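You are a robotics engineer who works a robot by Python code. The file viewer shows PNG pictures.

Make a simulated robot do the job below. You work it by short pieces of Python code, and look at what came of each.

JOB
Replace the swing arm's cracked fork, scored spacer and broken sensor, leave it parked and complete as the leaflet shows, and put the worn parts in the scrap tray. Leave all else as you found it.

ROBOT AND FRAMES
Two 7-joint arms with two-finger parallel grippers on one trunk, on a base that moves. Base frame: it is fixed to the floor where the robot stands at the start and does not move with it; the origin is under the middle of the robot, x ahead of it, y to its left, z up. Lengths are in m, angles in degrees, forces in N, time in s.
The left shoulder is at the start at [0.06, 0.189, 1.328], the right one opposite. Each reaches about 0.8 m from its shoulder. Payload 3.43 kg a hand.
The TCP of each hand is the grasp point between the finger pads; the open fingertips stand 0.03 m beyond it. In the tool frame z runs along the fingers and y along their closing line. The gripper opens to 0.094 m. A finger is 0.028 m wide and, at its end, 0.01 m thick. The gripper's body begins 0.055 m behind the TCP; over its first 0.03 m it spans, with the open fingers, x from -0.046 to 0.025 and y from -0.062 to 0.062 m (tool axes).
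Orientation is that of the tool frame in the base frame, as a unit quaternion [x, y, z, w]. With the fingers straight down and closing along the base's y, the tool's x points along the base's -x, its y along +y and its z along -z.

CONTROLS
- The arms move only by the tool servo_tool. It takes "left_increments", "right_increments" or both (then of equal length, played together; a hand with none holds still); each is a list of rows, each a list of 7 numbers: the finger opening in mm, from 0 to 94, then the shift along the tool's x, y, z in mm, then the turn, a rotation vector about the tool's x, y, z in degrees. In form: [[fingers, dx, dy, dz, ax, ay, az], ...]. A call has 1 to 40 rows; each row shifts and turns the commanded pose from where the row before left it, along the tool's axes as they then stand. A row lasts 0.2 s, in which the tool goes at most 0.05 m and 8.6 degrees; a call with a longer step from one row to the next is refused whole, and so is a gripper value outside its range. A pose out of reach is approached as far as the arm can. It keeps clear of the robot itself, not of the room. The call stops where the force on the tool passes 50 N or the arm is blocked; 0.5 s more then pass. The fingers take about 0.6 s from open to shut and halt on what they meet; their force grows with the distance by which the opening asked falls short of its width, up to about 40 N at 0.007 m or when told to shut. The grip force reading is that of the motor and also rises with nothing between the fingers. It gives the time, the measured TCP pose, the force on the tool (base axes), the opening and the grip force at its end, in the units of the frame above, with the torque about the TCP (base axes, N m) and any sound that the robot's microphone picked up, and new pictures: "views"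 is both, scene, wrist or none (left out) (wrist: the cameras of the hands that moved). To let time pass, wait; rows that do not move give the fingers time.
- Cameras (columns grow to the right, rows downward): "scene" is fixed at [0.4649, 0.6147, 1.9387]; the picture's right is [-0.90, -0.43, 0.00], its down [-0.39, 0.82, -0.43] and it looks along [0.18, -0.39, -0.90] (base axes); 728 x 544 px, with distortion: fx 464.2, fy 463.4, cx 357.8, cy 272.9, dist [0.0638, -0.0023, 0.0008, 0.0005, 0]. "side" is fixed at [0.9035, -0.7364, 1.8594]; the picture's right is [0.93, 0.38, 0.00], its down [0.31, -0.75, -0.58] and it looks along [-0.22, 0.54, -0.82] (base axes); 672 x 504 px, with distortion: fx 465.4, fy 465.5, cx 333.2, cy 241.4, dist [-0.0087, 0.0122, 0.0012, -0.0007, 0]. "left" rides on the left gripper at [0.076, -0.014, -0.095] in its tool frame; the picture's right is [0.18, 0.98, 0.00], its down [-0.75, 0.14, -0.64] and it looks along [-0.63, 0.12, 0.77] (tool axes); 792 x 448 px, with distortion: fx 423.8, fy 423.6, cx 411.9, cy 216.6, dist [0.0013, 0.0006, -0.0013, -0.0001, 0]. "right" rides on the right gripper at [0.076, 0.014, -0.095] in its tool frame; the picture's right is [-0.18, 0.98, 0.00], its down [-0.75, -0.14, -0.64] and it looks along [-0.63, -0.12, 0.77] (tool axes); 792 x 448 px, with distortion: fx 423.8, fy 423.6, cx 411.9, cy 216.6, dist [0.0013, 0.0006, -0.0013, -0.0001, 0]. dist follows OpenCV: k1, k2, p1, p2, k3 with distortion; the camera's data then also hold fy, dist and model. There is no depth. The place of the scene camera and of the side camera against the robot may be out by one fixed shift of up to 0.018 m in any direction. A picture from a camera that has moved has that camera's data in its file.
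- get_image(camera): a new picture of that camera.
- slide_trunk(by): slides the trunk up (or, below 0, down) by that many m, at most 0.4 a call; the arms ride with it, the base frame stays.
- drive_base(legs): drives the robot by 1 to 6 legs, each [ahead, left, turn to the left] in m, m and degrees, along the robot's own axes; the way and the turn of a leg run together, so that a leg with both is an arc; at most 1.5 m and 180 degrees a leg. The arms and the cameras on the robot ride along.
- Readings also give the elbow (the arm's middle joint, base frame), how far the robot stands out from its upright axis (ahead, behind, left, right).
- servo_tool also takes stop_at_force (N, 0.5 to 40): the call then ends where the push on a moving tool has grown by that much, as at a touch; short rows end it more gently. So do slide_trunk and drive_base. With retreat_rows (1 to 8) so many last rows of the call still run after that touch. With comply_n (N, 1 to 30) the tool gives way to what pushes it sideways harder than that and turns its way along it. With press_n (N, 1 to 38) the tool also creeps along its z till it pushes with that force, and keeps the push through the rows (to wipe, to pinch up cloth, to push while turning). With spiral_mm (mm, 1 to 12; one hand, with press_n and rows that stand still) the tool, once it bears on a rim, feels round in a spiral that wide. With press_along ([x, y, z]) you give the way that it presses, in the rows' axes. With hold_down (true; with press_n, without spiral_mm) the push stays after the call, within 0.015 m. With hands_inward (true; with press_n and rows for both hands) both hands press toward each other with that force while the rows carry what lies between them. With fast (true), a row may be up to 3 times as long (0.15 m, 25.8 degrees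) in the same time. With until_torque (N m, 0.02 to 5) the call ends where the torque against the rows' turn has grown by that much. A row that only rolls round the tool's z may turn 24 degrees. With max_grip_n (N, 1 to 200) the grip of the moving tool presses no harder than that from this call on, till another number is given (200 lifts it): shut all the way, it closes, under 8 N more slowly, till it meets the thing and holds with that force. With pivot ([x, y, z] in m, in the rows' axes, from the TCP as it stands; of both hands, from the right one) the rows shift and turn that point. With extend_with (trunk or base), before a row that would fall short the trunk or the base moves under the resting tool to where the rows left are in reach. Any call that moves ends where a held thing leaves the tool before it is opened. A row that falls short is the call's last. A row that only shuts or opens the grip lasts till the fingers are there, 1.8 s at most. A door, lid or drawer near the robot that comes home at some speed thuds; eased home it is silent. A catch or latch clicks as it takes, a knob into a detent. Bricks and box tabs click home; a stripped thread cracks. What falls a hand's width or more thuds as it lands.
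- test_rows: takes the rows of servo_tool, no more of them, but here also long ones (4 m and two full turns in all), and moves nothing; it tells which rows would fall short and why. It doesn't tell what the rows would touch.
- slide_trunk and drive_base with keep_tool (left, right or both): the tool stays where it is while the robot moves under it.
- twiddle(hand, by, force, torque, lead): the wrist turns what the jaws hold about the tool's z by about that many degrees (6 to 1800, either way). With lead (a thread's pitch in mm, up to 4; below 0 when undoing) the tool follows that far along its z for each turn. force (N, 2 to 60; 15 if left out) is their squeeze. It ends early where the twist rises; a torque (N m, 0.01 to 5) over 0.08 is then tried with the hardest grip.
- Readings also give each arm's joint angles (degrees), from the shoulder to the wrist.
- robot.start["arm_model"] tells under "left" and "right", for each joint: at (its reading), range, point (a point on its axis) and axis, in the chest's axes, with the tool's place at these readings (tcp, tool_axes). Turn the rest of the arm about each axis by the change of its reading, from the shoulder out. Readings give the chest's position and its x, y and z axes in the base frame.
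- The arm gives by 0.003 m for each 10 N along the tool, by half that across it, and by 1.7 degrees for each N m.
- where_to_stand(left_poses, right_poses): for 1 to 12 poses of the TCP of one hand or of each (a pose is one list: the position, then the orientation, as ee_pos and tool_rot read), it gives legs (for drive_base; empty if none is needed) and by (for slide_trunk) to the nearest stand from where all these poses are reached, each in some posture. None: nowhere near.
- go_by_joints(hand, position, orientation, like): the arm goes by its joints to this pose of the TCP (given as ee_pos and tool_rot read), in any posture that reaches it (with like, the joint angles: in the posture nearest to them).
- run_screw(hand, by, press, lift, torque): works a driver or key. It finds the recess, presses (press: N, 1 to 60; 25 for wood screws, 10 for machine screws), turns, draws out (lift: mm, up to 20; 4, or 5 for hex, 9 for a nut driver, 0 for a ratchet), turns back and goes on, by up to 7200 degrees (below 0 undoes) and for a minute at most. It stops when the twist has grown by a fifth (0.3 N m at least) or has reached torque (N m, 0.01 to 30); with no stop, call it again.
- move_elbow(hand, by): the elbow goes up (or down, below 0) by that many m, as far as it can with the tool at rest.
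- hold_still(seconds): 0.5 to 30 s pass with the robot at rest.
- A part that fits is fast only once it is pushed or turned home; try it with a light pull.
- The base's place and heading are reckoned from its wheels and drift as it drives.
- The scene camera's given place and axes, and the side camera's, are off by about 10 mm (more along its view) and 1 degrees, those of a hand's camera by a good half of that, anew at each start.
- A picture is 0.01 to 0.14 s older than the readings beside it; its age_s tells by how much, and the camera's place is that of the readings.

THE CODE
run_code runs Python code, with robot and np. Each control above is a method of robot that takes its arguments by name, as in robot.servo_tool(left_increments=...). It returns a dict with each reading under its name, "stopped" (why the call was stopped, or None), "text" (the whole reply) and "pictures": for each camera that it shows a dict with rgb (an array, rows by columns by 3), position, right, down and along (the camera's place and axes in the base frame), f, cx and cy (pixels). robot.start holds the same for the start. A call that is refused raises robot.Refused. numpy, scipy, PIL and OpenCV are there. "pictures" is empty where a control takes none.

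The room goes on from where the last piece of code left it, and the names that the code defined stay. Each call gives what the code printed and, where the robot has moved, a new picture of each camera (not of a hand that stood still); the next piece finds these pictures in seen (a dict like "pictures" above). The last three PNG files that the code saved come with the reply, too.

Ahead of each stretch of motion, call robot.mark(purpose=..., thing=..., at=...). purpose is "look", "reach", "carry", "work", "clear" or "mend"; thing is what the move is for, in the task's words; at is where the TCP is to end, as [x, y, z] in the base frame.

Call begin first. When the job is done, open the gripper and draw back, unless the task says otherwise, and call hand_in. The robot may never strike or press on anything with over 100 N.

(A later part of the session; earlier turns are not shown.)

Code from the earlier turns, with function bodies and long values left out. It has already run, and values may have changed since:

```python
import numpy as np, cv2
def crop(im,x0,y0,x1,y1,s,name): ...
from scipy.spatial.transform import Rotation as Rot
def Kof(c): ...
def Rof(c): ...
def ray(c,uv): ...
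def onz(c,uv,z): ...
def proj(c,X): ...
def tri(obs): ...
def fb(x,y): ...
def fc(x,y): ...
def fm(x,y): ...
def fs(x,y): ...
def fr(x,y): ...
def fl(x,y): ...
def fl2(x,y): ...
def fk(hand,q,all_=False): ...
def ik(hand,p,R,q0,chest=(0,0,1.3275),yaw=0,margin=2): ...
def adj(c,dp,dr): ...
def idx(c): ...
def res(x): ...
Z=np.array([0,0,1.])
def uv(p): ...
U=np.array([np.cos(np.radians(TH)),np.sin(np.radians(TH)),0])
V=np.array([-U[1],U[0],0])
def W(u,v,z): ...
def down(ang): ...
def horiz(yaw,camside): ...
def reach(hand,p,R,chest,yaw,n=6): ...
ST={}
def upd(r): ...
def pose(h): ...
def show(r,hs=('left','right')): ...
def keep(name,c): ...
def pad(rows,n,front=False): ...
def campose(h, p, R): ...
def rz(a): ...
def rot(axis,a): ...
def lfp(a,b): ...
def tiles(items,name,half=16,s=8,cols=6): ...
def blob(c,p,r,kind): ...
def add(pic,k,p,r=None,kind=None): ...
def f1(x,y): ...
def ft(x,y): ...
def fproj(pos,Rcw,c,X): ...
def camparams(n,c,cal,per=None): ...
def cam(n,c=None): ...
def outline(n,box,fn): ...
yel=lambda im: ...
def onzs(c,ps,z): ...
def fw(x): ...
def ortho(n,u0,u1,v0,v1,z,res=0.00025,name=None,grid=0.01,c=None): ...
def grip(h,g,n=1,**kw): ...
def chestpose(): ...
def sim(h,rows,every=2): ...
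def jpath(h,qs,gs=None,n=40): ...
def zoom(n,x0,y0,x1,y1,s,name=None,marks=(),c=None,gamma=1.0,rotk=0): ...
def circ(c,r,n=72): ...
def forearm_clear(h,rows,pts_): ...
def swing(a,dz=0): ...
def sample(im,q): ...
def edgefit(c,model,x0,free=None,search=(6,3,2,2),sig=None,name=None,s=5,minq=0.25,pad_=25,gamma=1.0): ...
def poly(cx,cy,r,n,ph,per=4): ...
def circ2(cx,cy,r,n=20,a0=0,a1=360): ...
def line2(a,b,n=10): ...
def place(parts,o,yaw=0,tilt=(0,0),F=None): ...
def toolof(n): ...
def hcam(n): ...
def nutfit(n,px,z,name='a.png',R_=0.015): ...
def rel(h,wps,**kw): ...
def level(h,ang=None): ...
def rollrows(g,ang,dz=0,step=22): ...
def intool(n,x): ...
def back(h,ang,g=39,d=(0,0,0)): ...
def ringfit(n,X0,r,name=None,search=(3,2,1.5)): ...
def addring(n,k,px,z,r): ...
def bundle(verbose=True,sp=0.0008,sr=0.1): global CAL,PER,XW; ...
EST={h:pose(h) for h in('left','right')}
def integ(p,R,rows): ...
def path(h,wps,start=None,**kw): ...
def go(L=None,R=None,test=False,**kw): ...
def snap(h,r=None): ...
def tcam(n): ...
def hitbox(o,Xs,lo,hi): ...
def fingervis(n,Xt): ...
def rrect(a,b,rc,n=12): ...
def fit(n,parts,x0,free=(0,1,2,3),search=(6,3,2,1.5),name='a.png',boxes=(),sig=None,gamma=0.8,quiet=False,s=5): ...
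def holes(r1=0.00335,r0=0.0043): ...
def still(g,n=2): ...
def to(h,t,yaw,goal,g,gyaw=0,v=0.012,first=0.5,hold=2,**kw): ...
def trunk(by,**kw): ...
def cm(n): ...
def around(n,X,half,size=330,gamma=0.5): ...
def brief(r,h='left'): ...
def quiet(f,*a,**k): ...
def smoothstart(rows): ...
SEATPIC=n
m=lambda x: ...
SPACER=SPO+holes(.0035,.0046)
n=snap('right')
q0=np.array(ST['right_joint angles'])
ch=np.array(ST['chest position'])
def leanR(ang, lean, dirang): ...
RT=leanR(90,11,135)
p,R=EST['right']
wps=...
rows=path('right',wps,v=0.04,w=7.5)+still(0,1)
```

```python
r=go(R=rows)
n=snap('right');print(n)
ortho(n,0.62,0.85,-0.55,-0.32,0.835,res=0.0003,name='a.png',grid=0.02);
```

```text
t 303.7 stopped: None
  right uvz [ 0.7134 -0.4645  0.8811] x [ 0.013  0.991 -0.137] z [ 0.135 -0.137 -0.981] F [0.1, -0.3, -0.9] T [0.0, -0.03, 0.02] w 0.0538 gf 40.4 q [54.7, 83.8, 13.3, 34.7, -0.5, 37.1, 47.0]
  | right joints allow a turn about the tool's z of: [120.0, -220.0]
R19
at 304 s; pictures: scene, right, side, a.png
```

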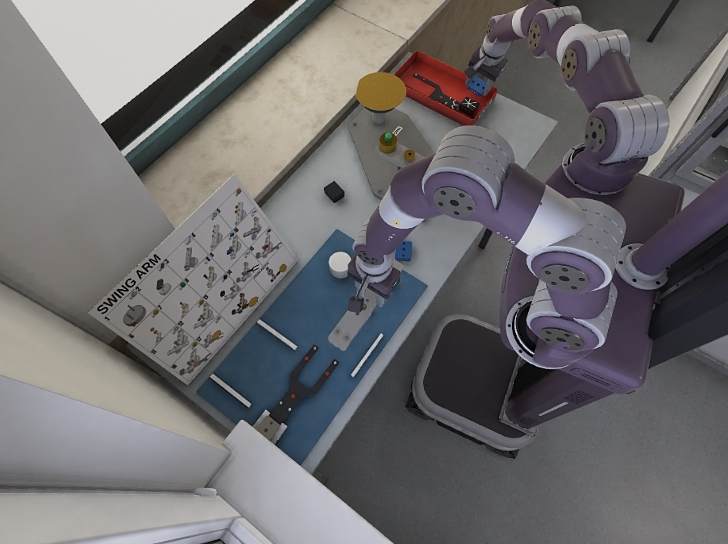

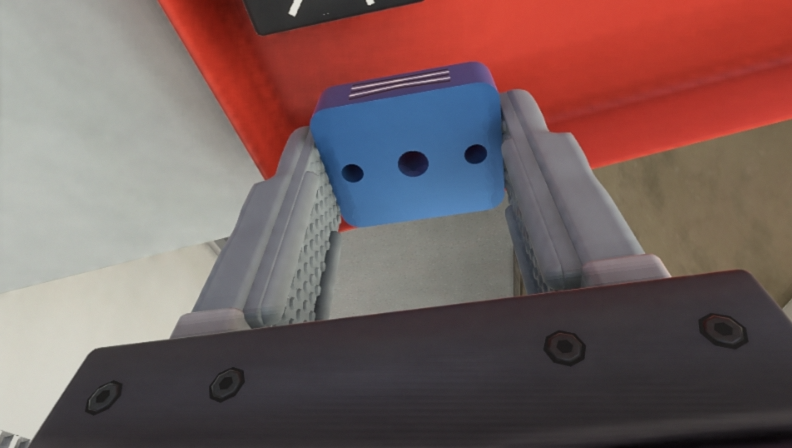

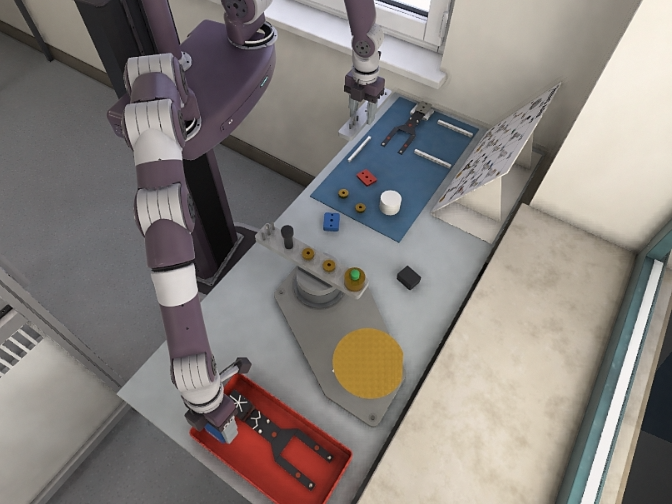

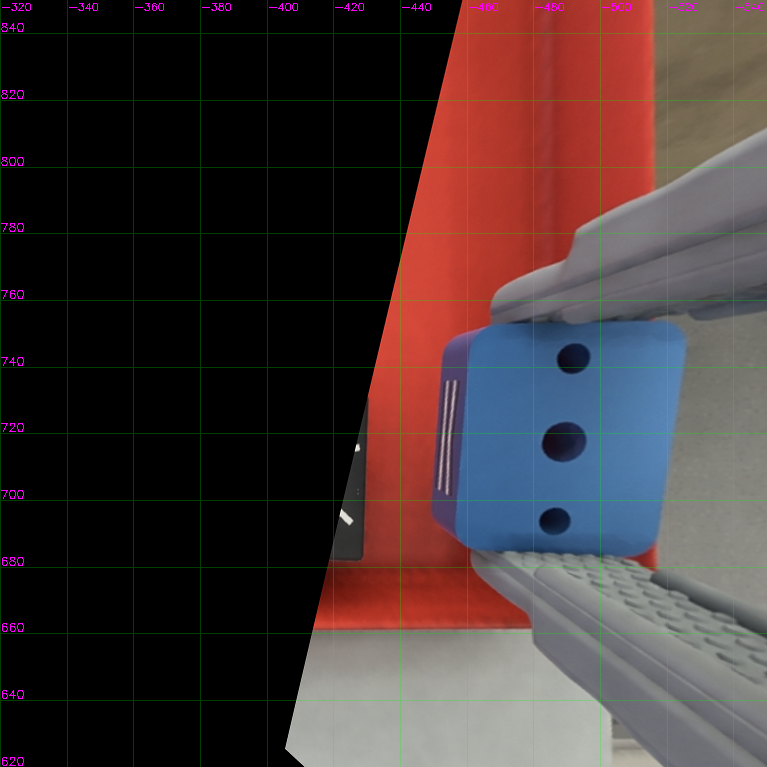

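```python
rows=path('right',[(W(0.718,-0.4665,0.836),RT,0)],v=0.006,smooth=0.002)
r=go(R=rows,stop_at_force=3)
```

```text
t 306.2 stopped: stopped in row 10 (right hand): the force on the tool changed by as much as was asked; the commanded pose now lies on the row's line, as far along as the tool got
  right uvz [ 0.7191 -0.4674  0.8427] x [ 0.013  0.991 -0.134] z [ 0.134 -0.134 -0.982] F [0.1, 0.7, -0.2] T [0.01, 0.02, 0.02] w 0.0538 gf 40.0 q [54.5, 99.8, 3.3, 23.4, -0.5, 42.5, 47.2]
  | right joints allow a turn about the tool's z of: [120.0, -220.0]
  | stopped in row 10 (right hand): the force on the tool changed by as much as was asked; the commanded pose now lies on the row's line, as far along as the tool got
at 306 s; pictures: scene, right, side
```

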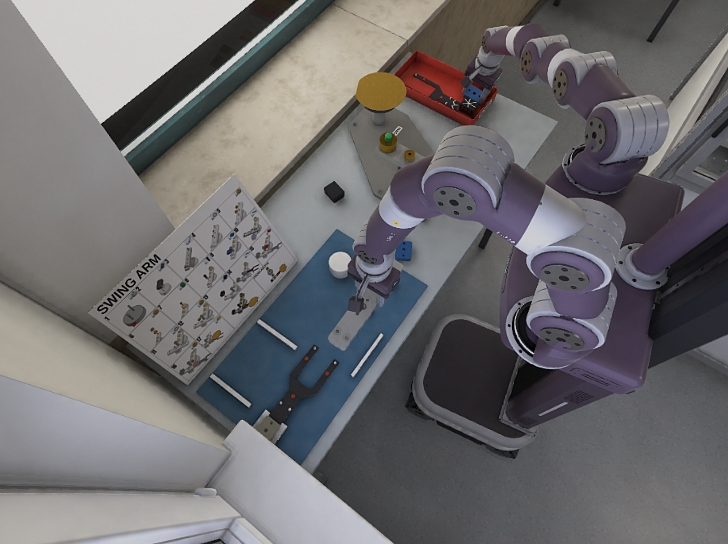

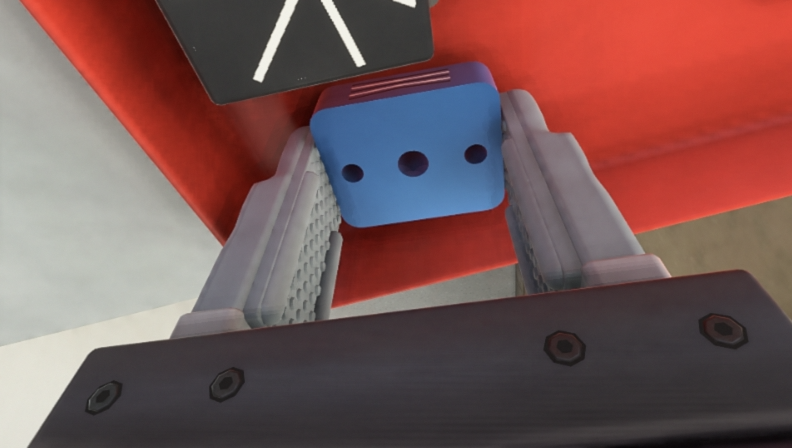

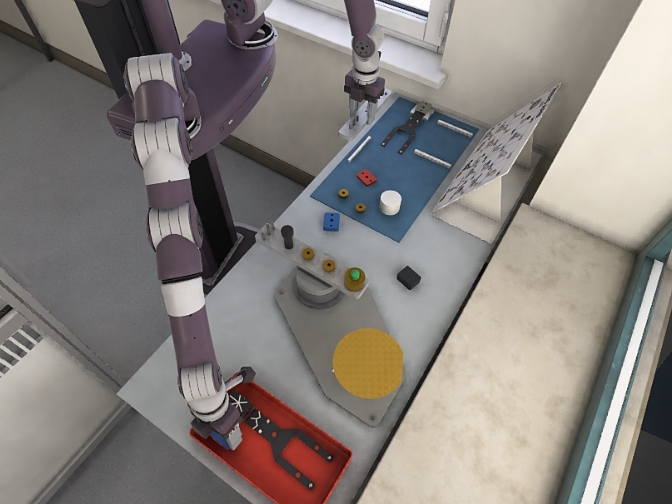

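```python
for n in('R17','R18'):
    x,t,yw=fit(n,SPACER,[0.589,0.139,0.816,120],free=(0,1,3),name='a.png')
NS=x
RS=down(210)
p,R=EST['right']
wps=[(p+Z*0.05,RT,64),(W(0.69,-0.42,0.95),leanR(100,10,135),68),(W(0.56,-0.17,1.045),down(160),72),(W(0.555,0.03,1.045),down(195),72),(W(0.585,0.13,0.95),RS,72),(W(0.590,0.139,0.885),RS,72)]
rows=[[62,0,0,0,0,0,0]]*2+path('right',wps,v=0.045,w=8,g0=62)+still(72,2)
print(len(rows));sim('right',rows,3);go(R=rows,test=True);
```

```text
R17 world [0.5859 0.1373 0.816 ] [119.59   0.     0.  ] | tool [-56.34 197.35 136.71] yaw 61.32 res 0.39 n 104
R18 world [0.5889 0.1391 0.816 ] [119.95   0.     0.  ] | tool [-58.65 195.94 185.11] yaw 60.94 res 0.43 n 104
26
0 tcp [ 0.719 -0.467  0.843] wrist [ 0.692 -0.44   1.044] elbow [ 0.515 -0.274  1.169] [ 54. 103.   0.  21.  -1.  44.  47.] 0.0
3 tcp [ 0.712 -0.456  0.904] wrist [ 0.685 -0.429  1.105] elbow [ 0.525 -0.28   1.268] [54. 78. 14. 42. -1. 35. 46.] 0.0
6 tcp [ 0.666 -0.373  0.968] wrist [ 0.643 -0.354  1.171] elbow [ 0.512 -0.246  1.384] [51. 48. 29. 72.  0. 23. 29.] 0.0
9 tcp [ 0.617 -0.279  1.004] wrist [ 0.603 -0.271  1.208] elbow [ 0.494 -0.199  1.447] [45. 30. 36. 93.  1. 17. 11.] 0.0
12 tcp [ 0.569 -0.184  1.039] wrist [ 0.567 -0.184  1.244] elbow [ 0.469 -0.141  1.495] [ 35.  14.  39. 110.   0.  15.   0.] 0.0
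15 tcp [ 0.558 -0.062  1.045] wrist [ 0.558 -0.062  1.25 ] elbow [ 0.466 -0.064  1.507] [ 10.   9.  41. 117.   0.  13.   2.] 0.0
18 tcp [0.564 0.056 1.021] wrist [0.564 0.056 1.226] elbow [0.478 0.016 1.482] [-13.  17.  41. 109.   0.  13.   6.] 0.0
21 tcp [0.588 0.133 0.927] wrist [0.588 0.133 1.132] elbow [0.515 0.083 1.39 ] [-23.  40.  39.  89.   0.  12.   4.] 0.0
24 tcp [0.592 0.139 0.886] wrist [0.592 0.139 1.091] elbow [0.525 0.093 1.351] [-24.  49.  39.  82.   0.  10.   5.] 0.0
25 tcp [0.592 0.139 0.886] wrist [0.592 0.139 1.091] elbow [0.525 0.093 1.351] [-24.  49.  39.  82.   0.  10.   5.] 0.0
26 rows: every row is in reach
at 306 s; pictures: scene, side, a.png
```

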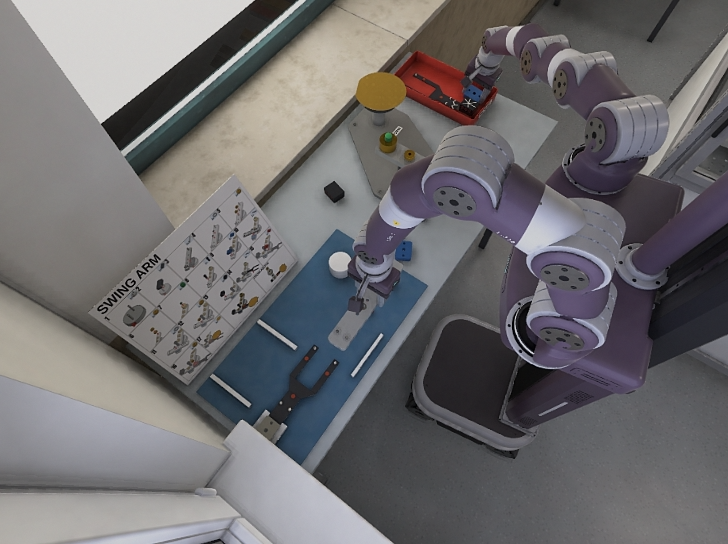

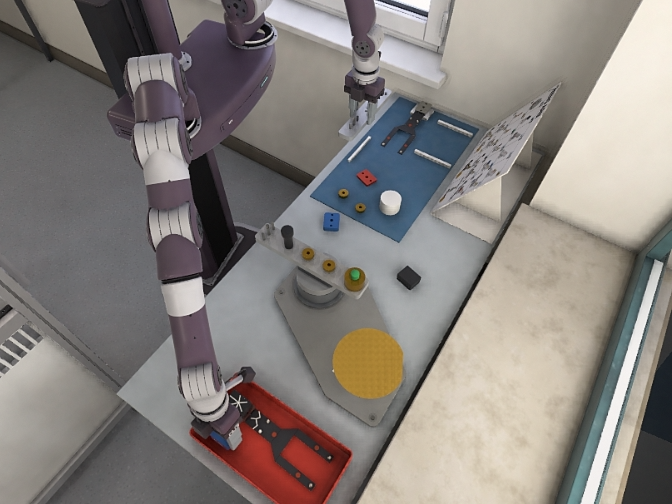

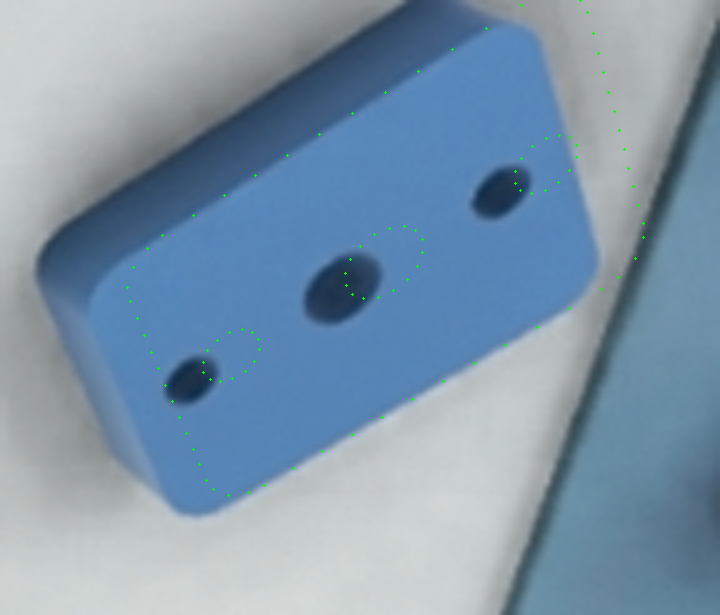

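```python
o=uv(onz(hcam('R18'),(716,57),0.816));print(o)
NS,_,_=fit('R18',SPACER,[o[0],o[1],0.816,120],free=(0,1,3),name='a.png')
tg=W(NS[0],NS[1],0.885)-RS[:,0]*0.002
robot.mark(purpose='clear',thing='scored spacer',at=list(p+Z*0.05))
r=go(R=[[62,0,0,0,0,0,0]]*2)
robot.mark(purpose='reach',thing='new spacer',at=list(tg))
wps=[(p+Z*0.05,RT,64),(W(0.69,-0.42,0.95),leanR(100,10,135),68),(W(0.56,-0.17,1.045),down(160),72),(W(0.555,0.03,1.045),down(195),72),(tg+Z*0.065-V*0.008,RS,72),(tg,RS,72)]
rows=path('right',wps,v=0.045,w=8,g0=62)+still(72,2)
r=go(R=rows)
n=snap('right');print(n)
x,t,yw=fit(n,SPACER,[NS[0],NS[1],0.816,120],name='a.png',search=(10,6,3,2,1.5))
```

```text
[0.5913 0.1347 0.816 ]
R18 world [0.5915 0.1346 0.816 ] [119.8   0.    0. ] | tool [-61.2  191.44 185.12] yaw 61.09 res 0.15 n 104
t 307.0 stopped: None
  right uvz [ 0.7193 -0.4671  0.8423] x [ 0.013  0.991 -0.134] z [ 0.132 -0.135 -0.982] F [0.3, -0.2, -0.1] T [-0.01, 0.0, 0.0] w 0.0616 gf 0.1 q [54.4, 100.3, 2.7, 23.0, -0.5, 42.9, 47.3]
  | right joints allow a turn about the tool's z of: [120.0, -220.0]
t 312.6 stopped: None
  right uvz [0.5921 0.1361 0.8857] x [-0.866 -0.5   -0.   ] z [-0.001  0.002 -1.   ] F [0.3, -0.3, 0.3] T [0.0, -0.01, 0.01] w 0.0715 gf 0.0 q [-23.1, 44.7, 46.1, 78.0, 0.6, 11.2, 3.7]
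  | right joints allow a turn about the tool's z of: [160.0, -170.0]
R20
R20 world [0.5906 0.1333 0.8153] [119.75   0.     0.  ] | tool [ 2.16 -2.06 70.76] yaw 90.23 res 0.1 n 104
at 313 s; pictures: scene, right, side, a.png
```

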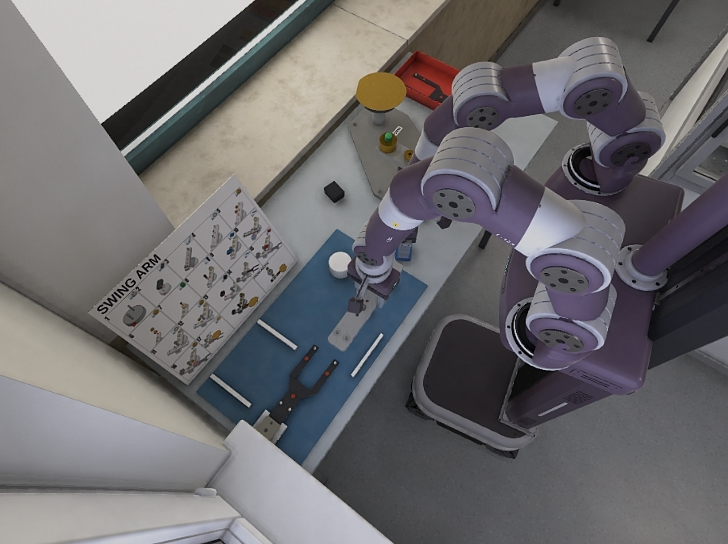

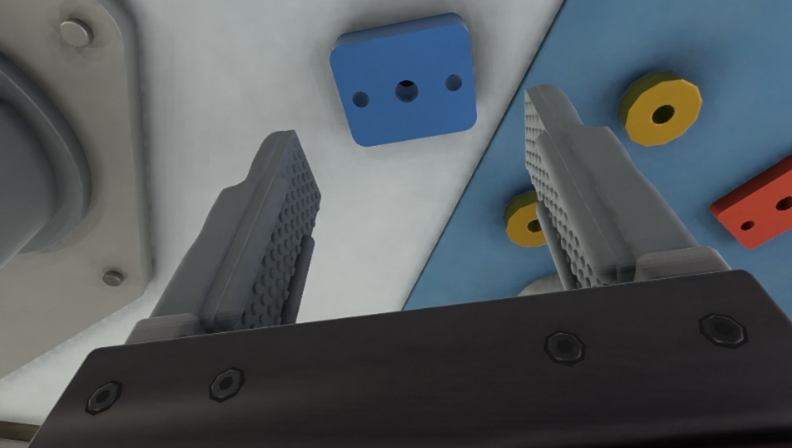

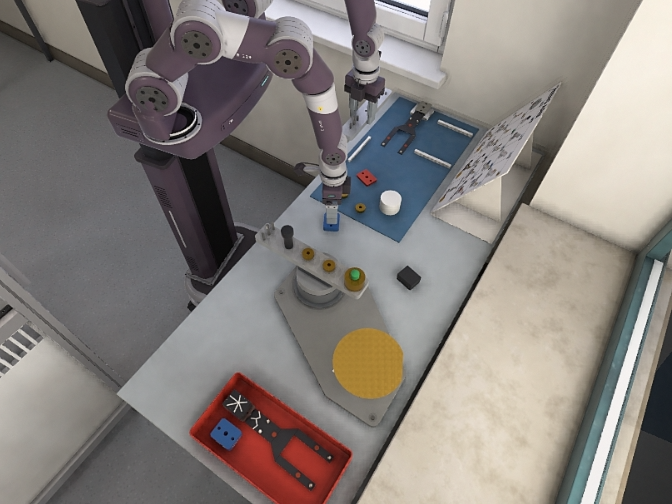

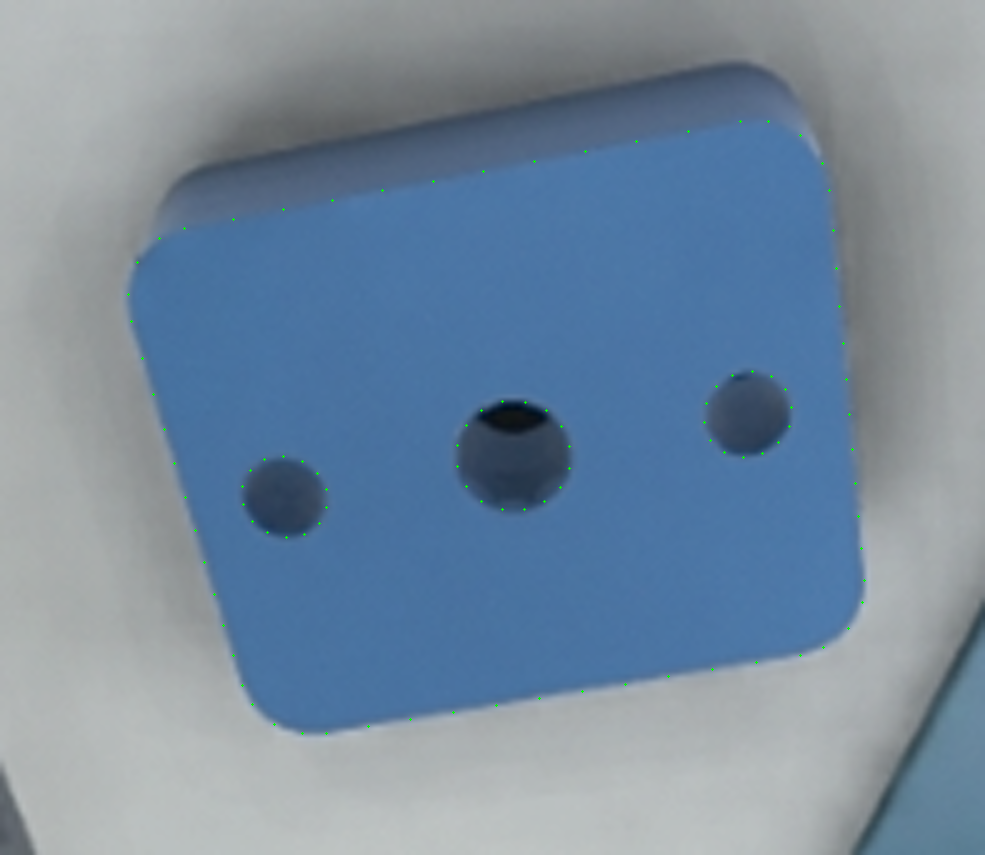

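```python
robot.mark(purpose='reach',thing='new spacer',at=list(W(0.5915,0.134,0.833)))
r=to('right',t,yw,(2.0,0.1,17.6),64,gyaw=90.3,v=0.016,hold=1)
n=snap('right');x,t,yw=fit(n,SPACER,[*x[:3],120],name='a.png')
```

```text
t 314.2 stopped: None
  right uvz [0.5919 0.1341 0.8321] x [-0.866 -0.5    0.004] z [-0.004 -0.001 -1.   ] F [-0.3, -0.2, -0.4] T [0.0, 0.01, -0.03] w 0.0638 gf 0.1 q [-22.8, 55.8, 45.3, 69.9, 0.7, 9.2, 3.3]
  | right joints allow a turn about the tool's z of: [170.0, -170.0]
R21 world [0.5901 0.1343 0.8151] [119.79   0.     0.  ] | tool [ 1.58  0.94 16.07] yaw 90.23 res 0.2 n 104
at 314 s; pictures: scene, right, side, a.png
```

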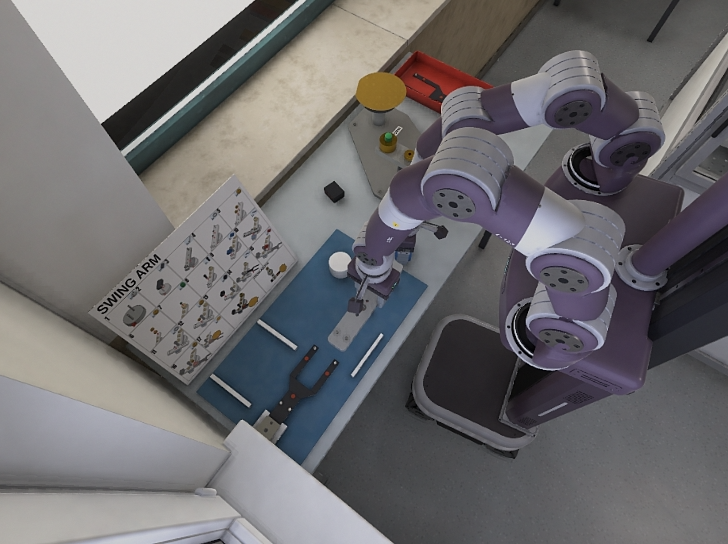

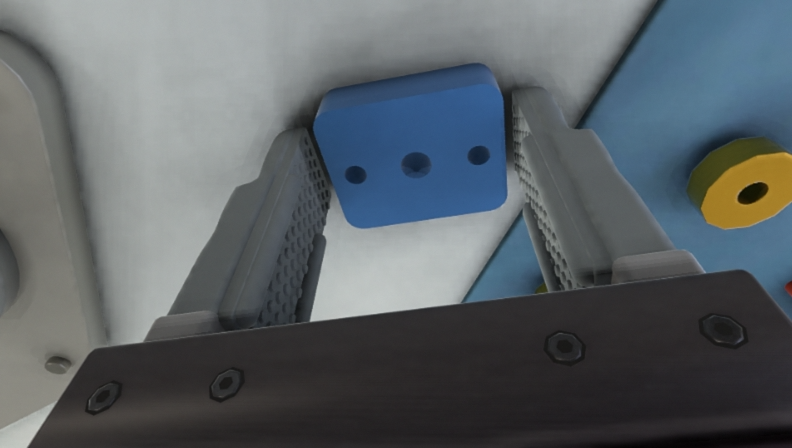

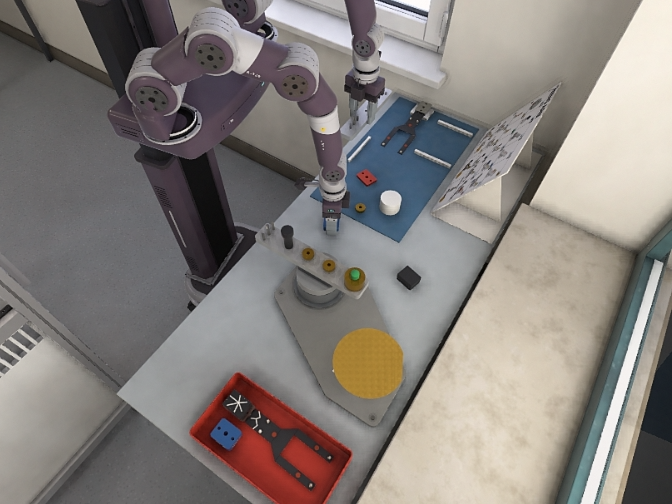

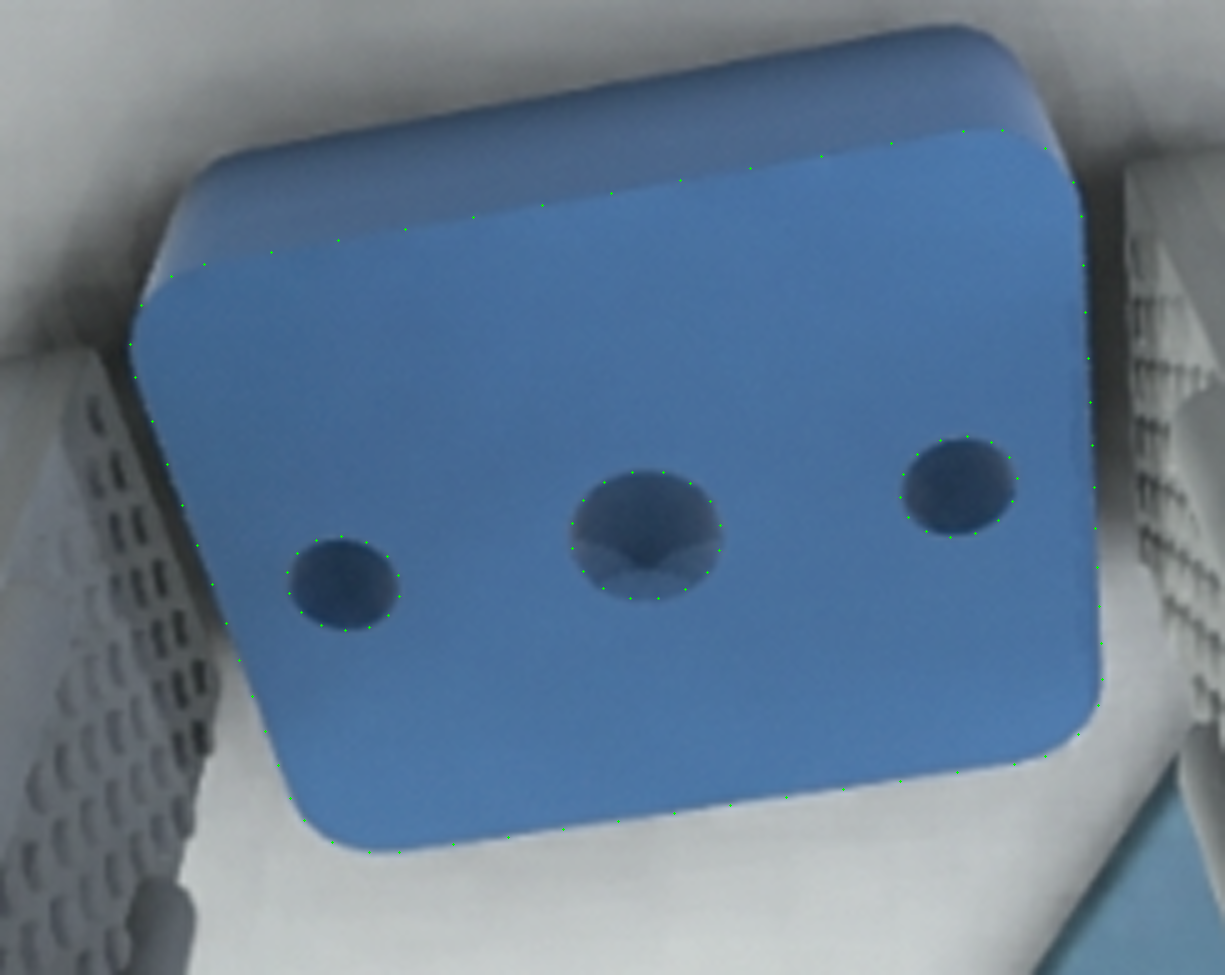

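```python
r=grip('right',0,max_grip_n=200)
n=snap('right');x,tS,ywS=fit(n,SPACER,[*x[:3],120],name='a.png')
print(SEATPIC,uv(toolof(SEATPIC)[0]))
zoom(SEATPIC,300,0,520,200,5,name='b.png');
```

```text
t 315.2 stopped: None
  right uvz [0.592  0.1345 0.8323] x [-0.865 -0.502  0.001] z [ 0.001 -0.004 -1.   ] F [-0.2, 0.5, 3.3] T [0.09, 0.05, -0.02] w 0.0537 gf 39.4 q [-23.0, 55.8, 45.1, 70.1, -1.3, 8.9, 5.4]
  | right joints allow a turn about the tool's z of: [170.0, -170.0]
R22 world [0.5911 0.1345 0.8152] [120.03   0.     0.  ] | tool [ 1.69  0.06 16.4 ] yaw 90.02 res 0.26 n 93
R16 [ 0.5309 -0.0587  0.993 ]
at 315 s; pictures: scene, right, side, a.png, b.png
```

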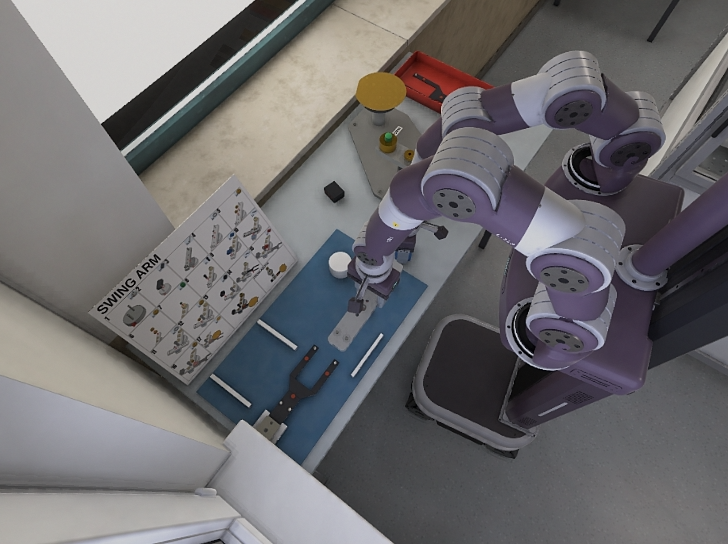

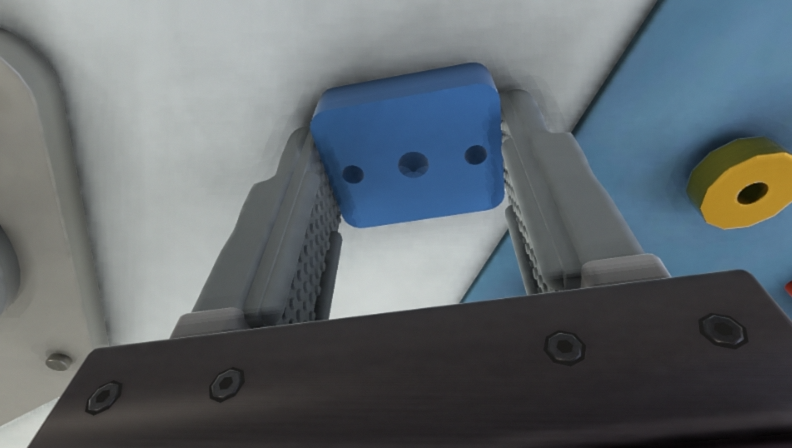

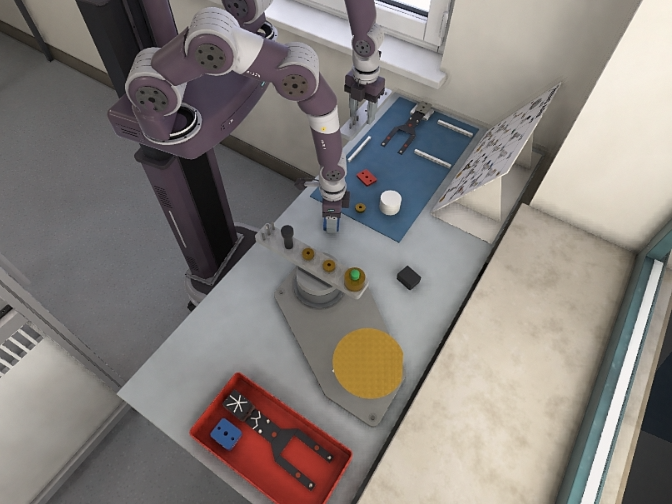

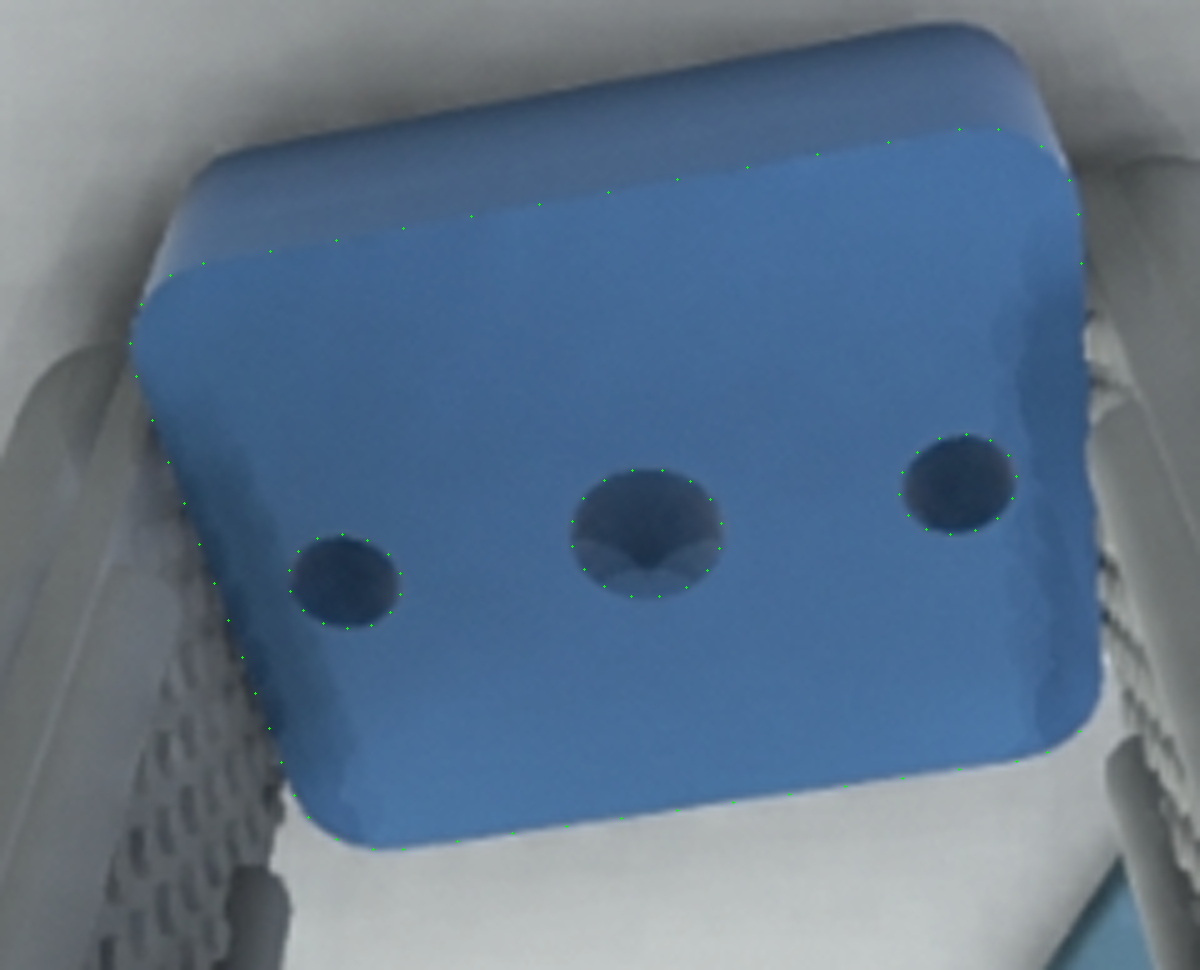

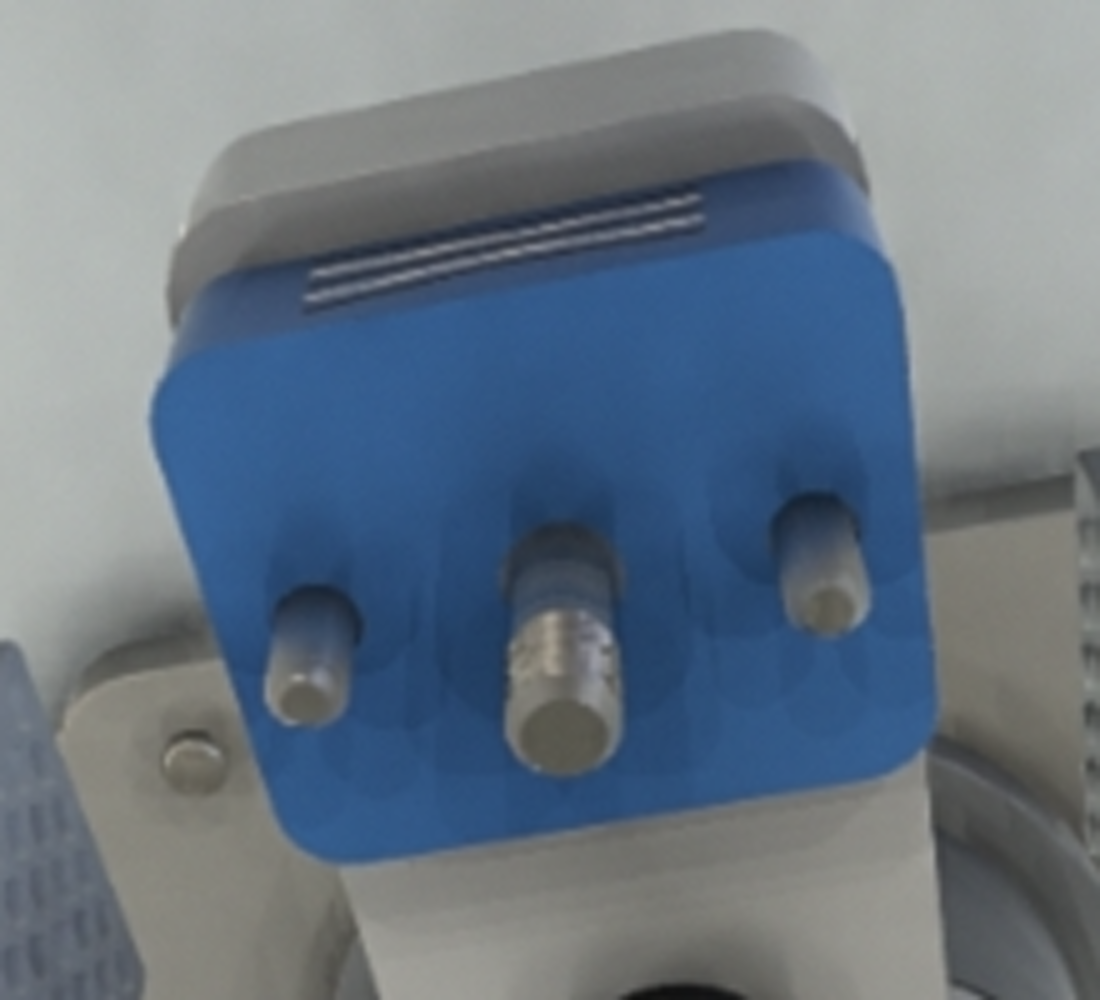

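```python
c=hcam('R16');x16,_,_=fit('R16',SPACER,[0.5315,-0.059,0.938,90.6],name=None)
x17,_,_=fit('R17',SPACER,[0.5315,-0.059,0.938,90.6],name=None)
for px in[(300+235/5,203/5),(300+750/5,98/5)]:
    print(uv(onz(c,px,x16[2]-0.016)))
for px in[(300+250/5,133/5),(300+740/5,32/5)]:
    print(uv(onz(c,px,x16[2]-0.030)),uv(onz(c,px,x16[2]-0.028)))
zoom('R18',300,0,520,110,6,name='a.png');zoom('R17',300,0,520,110,6,name='b.png');
```

```text
R16 world [ 0.5318 -0.0591  0.9388] [90.55  0.    0.  ] | tool [-0.8  -0.35 54.23] yaw 89.61 res 0.14 n 104
R17 world [ 0.5312 -0.0605  0.9373] [90.63  0.    0.  ] | tool [ 2.04  0.14 16.25] yaw 90.27 res 0.21 n 91
[ 0.5055 -0.0788  0.9228]
[ 0.5051 -0.0402  0.9228]
[ 0.5045 -0.0789  0.9088] [ 0.504  -0.0785  0.9108]
[ 0.5042 -0.0398  0.9088] [ 0.5037 -0.0399  0.9108]
at 315 s; pictures: a.png, b.png
```

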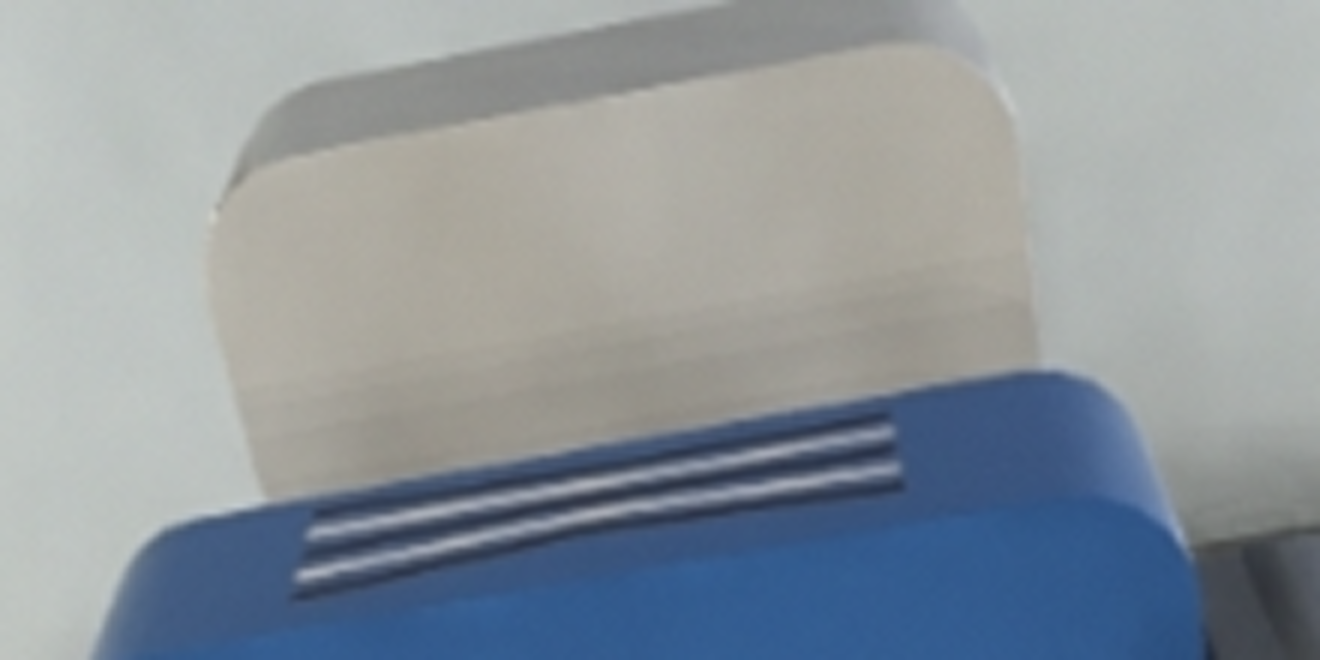

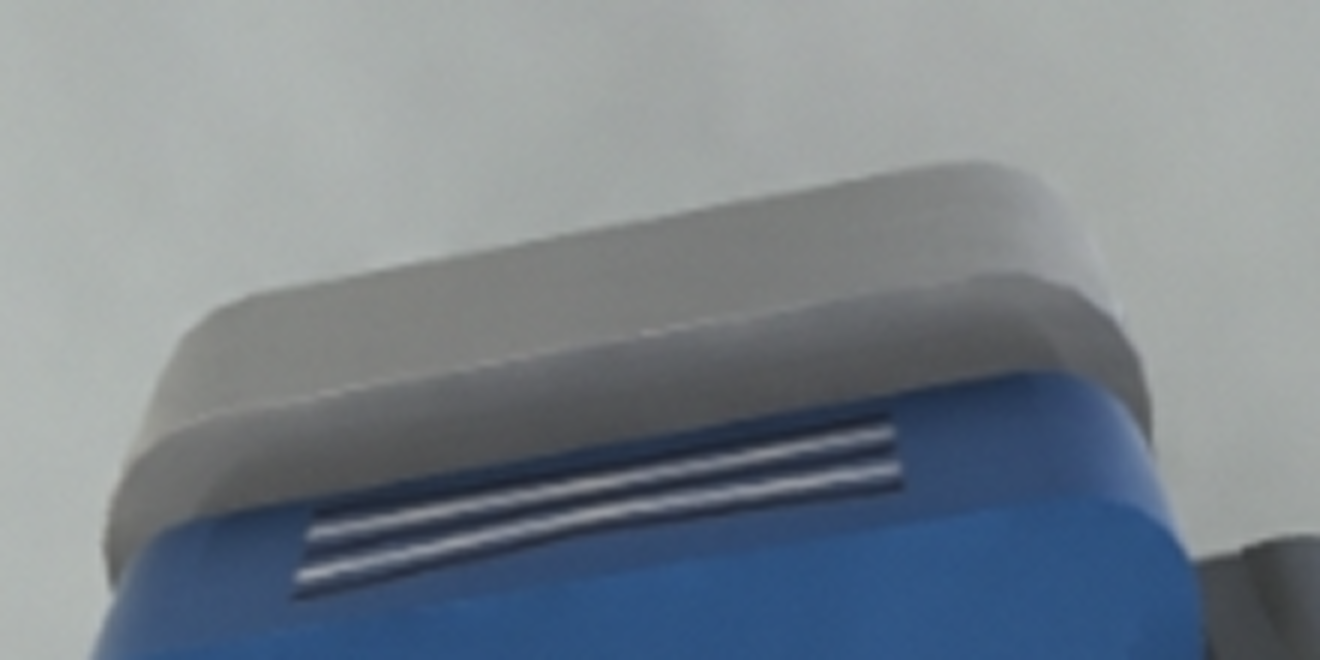

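```python
def armend(hw,rc,d=0.027,side=0.012,bottom=None):
    ps=[(line2((-d,hw-rc),(-d,-hw+rc),16),0),(circ2(-d+rc,hw-rc,rc,4,100,190),0),(circ2(-d+rc,-hw+rc,rc,4,190,280),0)]
    if side: ps+=[(line2((-d+rc,hw),(-d+rc+side,hw),8),0),(line2((-d+rc,-hw),(-d+rc+side,-hw),8),0)]
    if bottom: ps+=[(line2((-d,hw-rc),(-d,-hw+rc),10),-bottom)]
    return ps
c=hcam('R18')
m=lambda x:place(armend(x[4],x[5]),x[:3],x[3])
xa,e=edgefit(c,m,[0.532,-0.0585,0.9225,0.5,0.028,0.008],free=[0,1,3,4,5],search=(6,3,2,1.5),name='a.png');print(xa,e,intool('R18',xa))
HW,RC=xa[4],xa[5]
for n,xs in(('R16',x16),('R17',x17)):
    c=hcam(n)
    m=lambda x:place(armend(HW,RC,side=0),x[:3],x[3])
    xb,e=edgefit(c,m,[xs[0],xs[1],xs[2]-0.016,0.5],free=[0,1,3],search=(3,2,1.5),name='b.png');print(n,np.round(xb,4),e,'spacer-arm',(xs[:3]-xb[:3])*1000)
    # stud and pins tops
    m=lambda x:place([(circ2(0,0,x[4],14),0)],x[:3],0)
    xt,e=edgefit(c,m,[xs[0],xs[1],xs[2]+0.024,0,0.0028],free=[0,1,4],search=(2,1.5),name='c.png');print('  stud',np.round(xt,4),(xt[:3]-xb[:3])*1000)
```

```text
[ 0.5323 -0.0585  0.9225  0.3526  0.0269  0.0084] 0.08708083605556358 [ 1.1797 -0.9883 79.1939]
R16 [ 0.532  -0.0591  0.9228  0.7073] 0.10781333972239761 spacer-arm [-0.2421  0.0198 16.    ]
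  stud [ 0.5314 -0.0591  0.9628  0.      0.0029] [-0.6635  0.0226 40.    ]
R17 [ 0.5314 -0.0601  0.9213  0.8757] 0.15478269771113604 spacer-arm [-0.1909 -0.4117 16.    ]
  stud [ 0.5305 -0.06    0.9613  0.      0.0029] [-0.8892  0.0628 40.    ]
at 315 s; pictures: a.png, b.png, c.png
```

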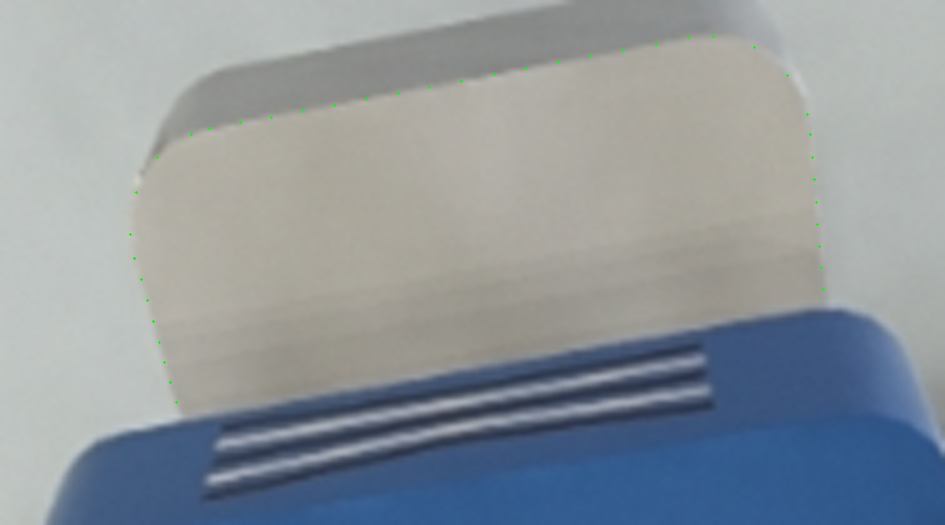

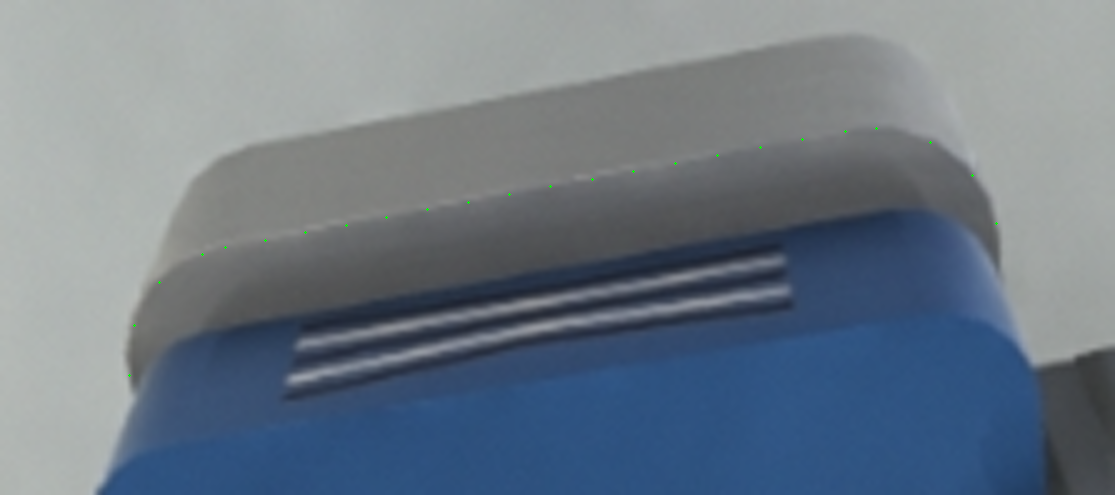

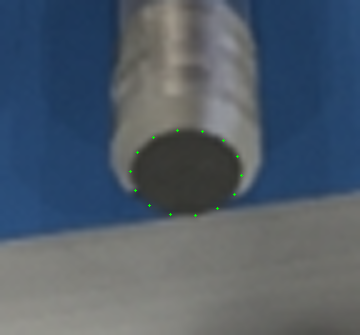

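```python
p,R=EST['right'];RS=down(180.55)
tg=W(0.5332,-0.0593,1.002)
robot.mark(purpose='carry',thing='new spacer',at=list(W(0.5332,-0.0593,0.955)))
wps=[(p+Z*0.04,R,0),(W(0.56,0.08,0.99),down(195),0),(W(0.534,0.0,1.025),RS,0),(tg+Z*0.02,RS,0),(tg,RS,0)]
rows=path('right',wps,v=0.035,w=7,smooth=0.02)+still(0,2)
r=go(R=rows)
n=snap('right');x,tS,ywS=fit(n,SPACER,[0.5315,-0.059,0.985,90.6],name=None)
ARMEND=armend(0.027,0.008)
xa,ta,ywa=fit(n,ARMEND,[0.532,-0.059,0.9225,0.5],free=(0,1,3),name='a.png')
xa2,ta2,ywa2=fit(n,ARMEND,xa,name=None,search=(2,1.5))
print('spacer-arm mm',(x[:3]-xa[:3])*1000,x[3]-90-xa[3])
```

```text
t 318.2 stopped: None
  right uvz [ 0.5331 -0.0578  1.0009] x [-1.   -0.01  0.  ] z [ 0.  0. -1.] F [-0.5, 0.3, -1.6] T [-0.02, -0.02, 0.03] w 0.0537 gf 40.0 q [9.5, 9.4, 52.9, 113.6, 0.0, 3.8, 1.0]
  | right joints allow a turn about the tool's z of: [330.0, -330.0]
R23 world [ 0.5322 -0.0591  0.9834] [90.52  0.    0.  ] | tool [ 1.72  0.13 16.29] yaw 90.09 res 0.22 n 93
R23 world [ 0.5309 -0.0592  0.9225] [0.25 0.   0.  ] | tool [ 3.09  0.1  77.15] yaw -179.65 res 0.32 n 40
R23 world [ 0.5313 -0.0593  0.9208] [0.27 0.   0.  ] | tool [ 2.68  0.06 78.89] yaw -179.67 res 0.1 n 40
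spacer-arm mm [ 1.3399  0.0776 60.8656] 0.26785567538449306
at 318 s; pictures: scene, right, side, a.png
```

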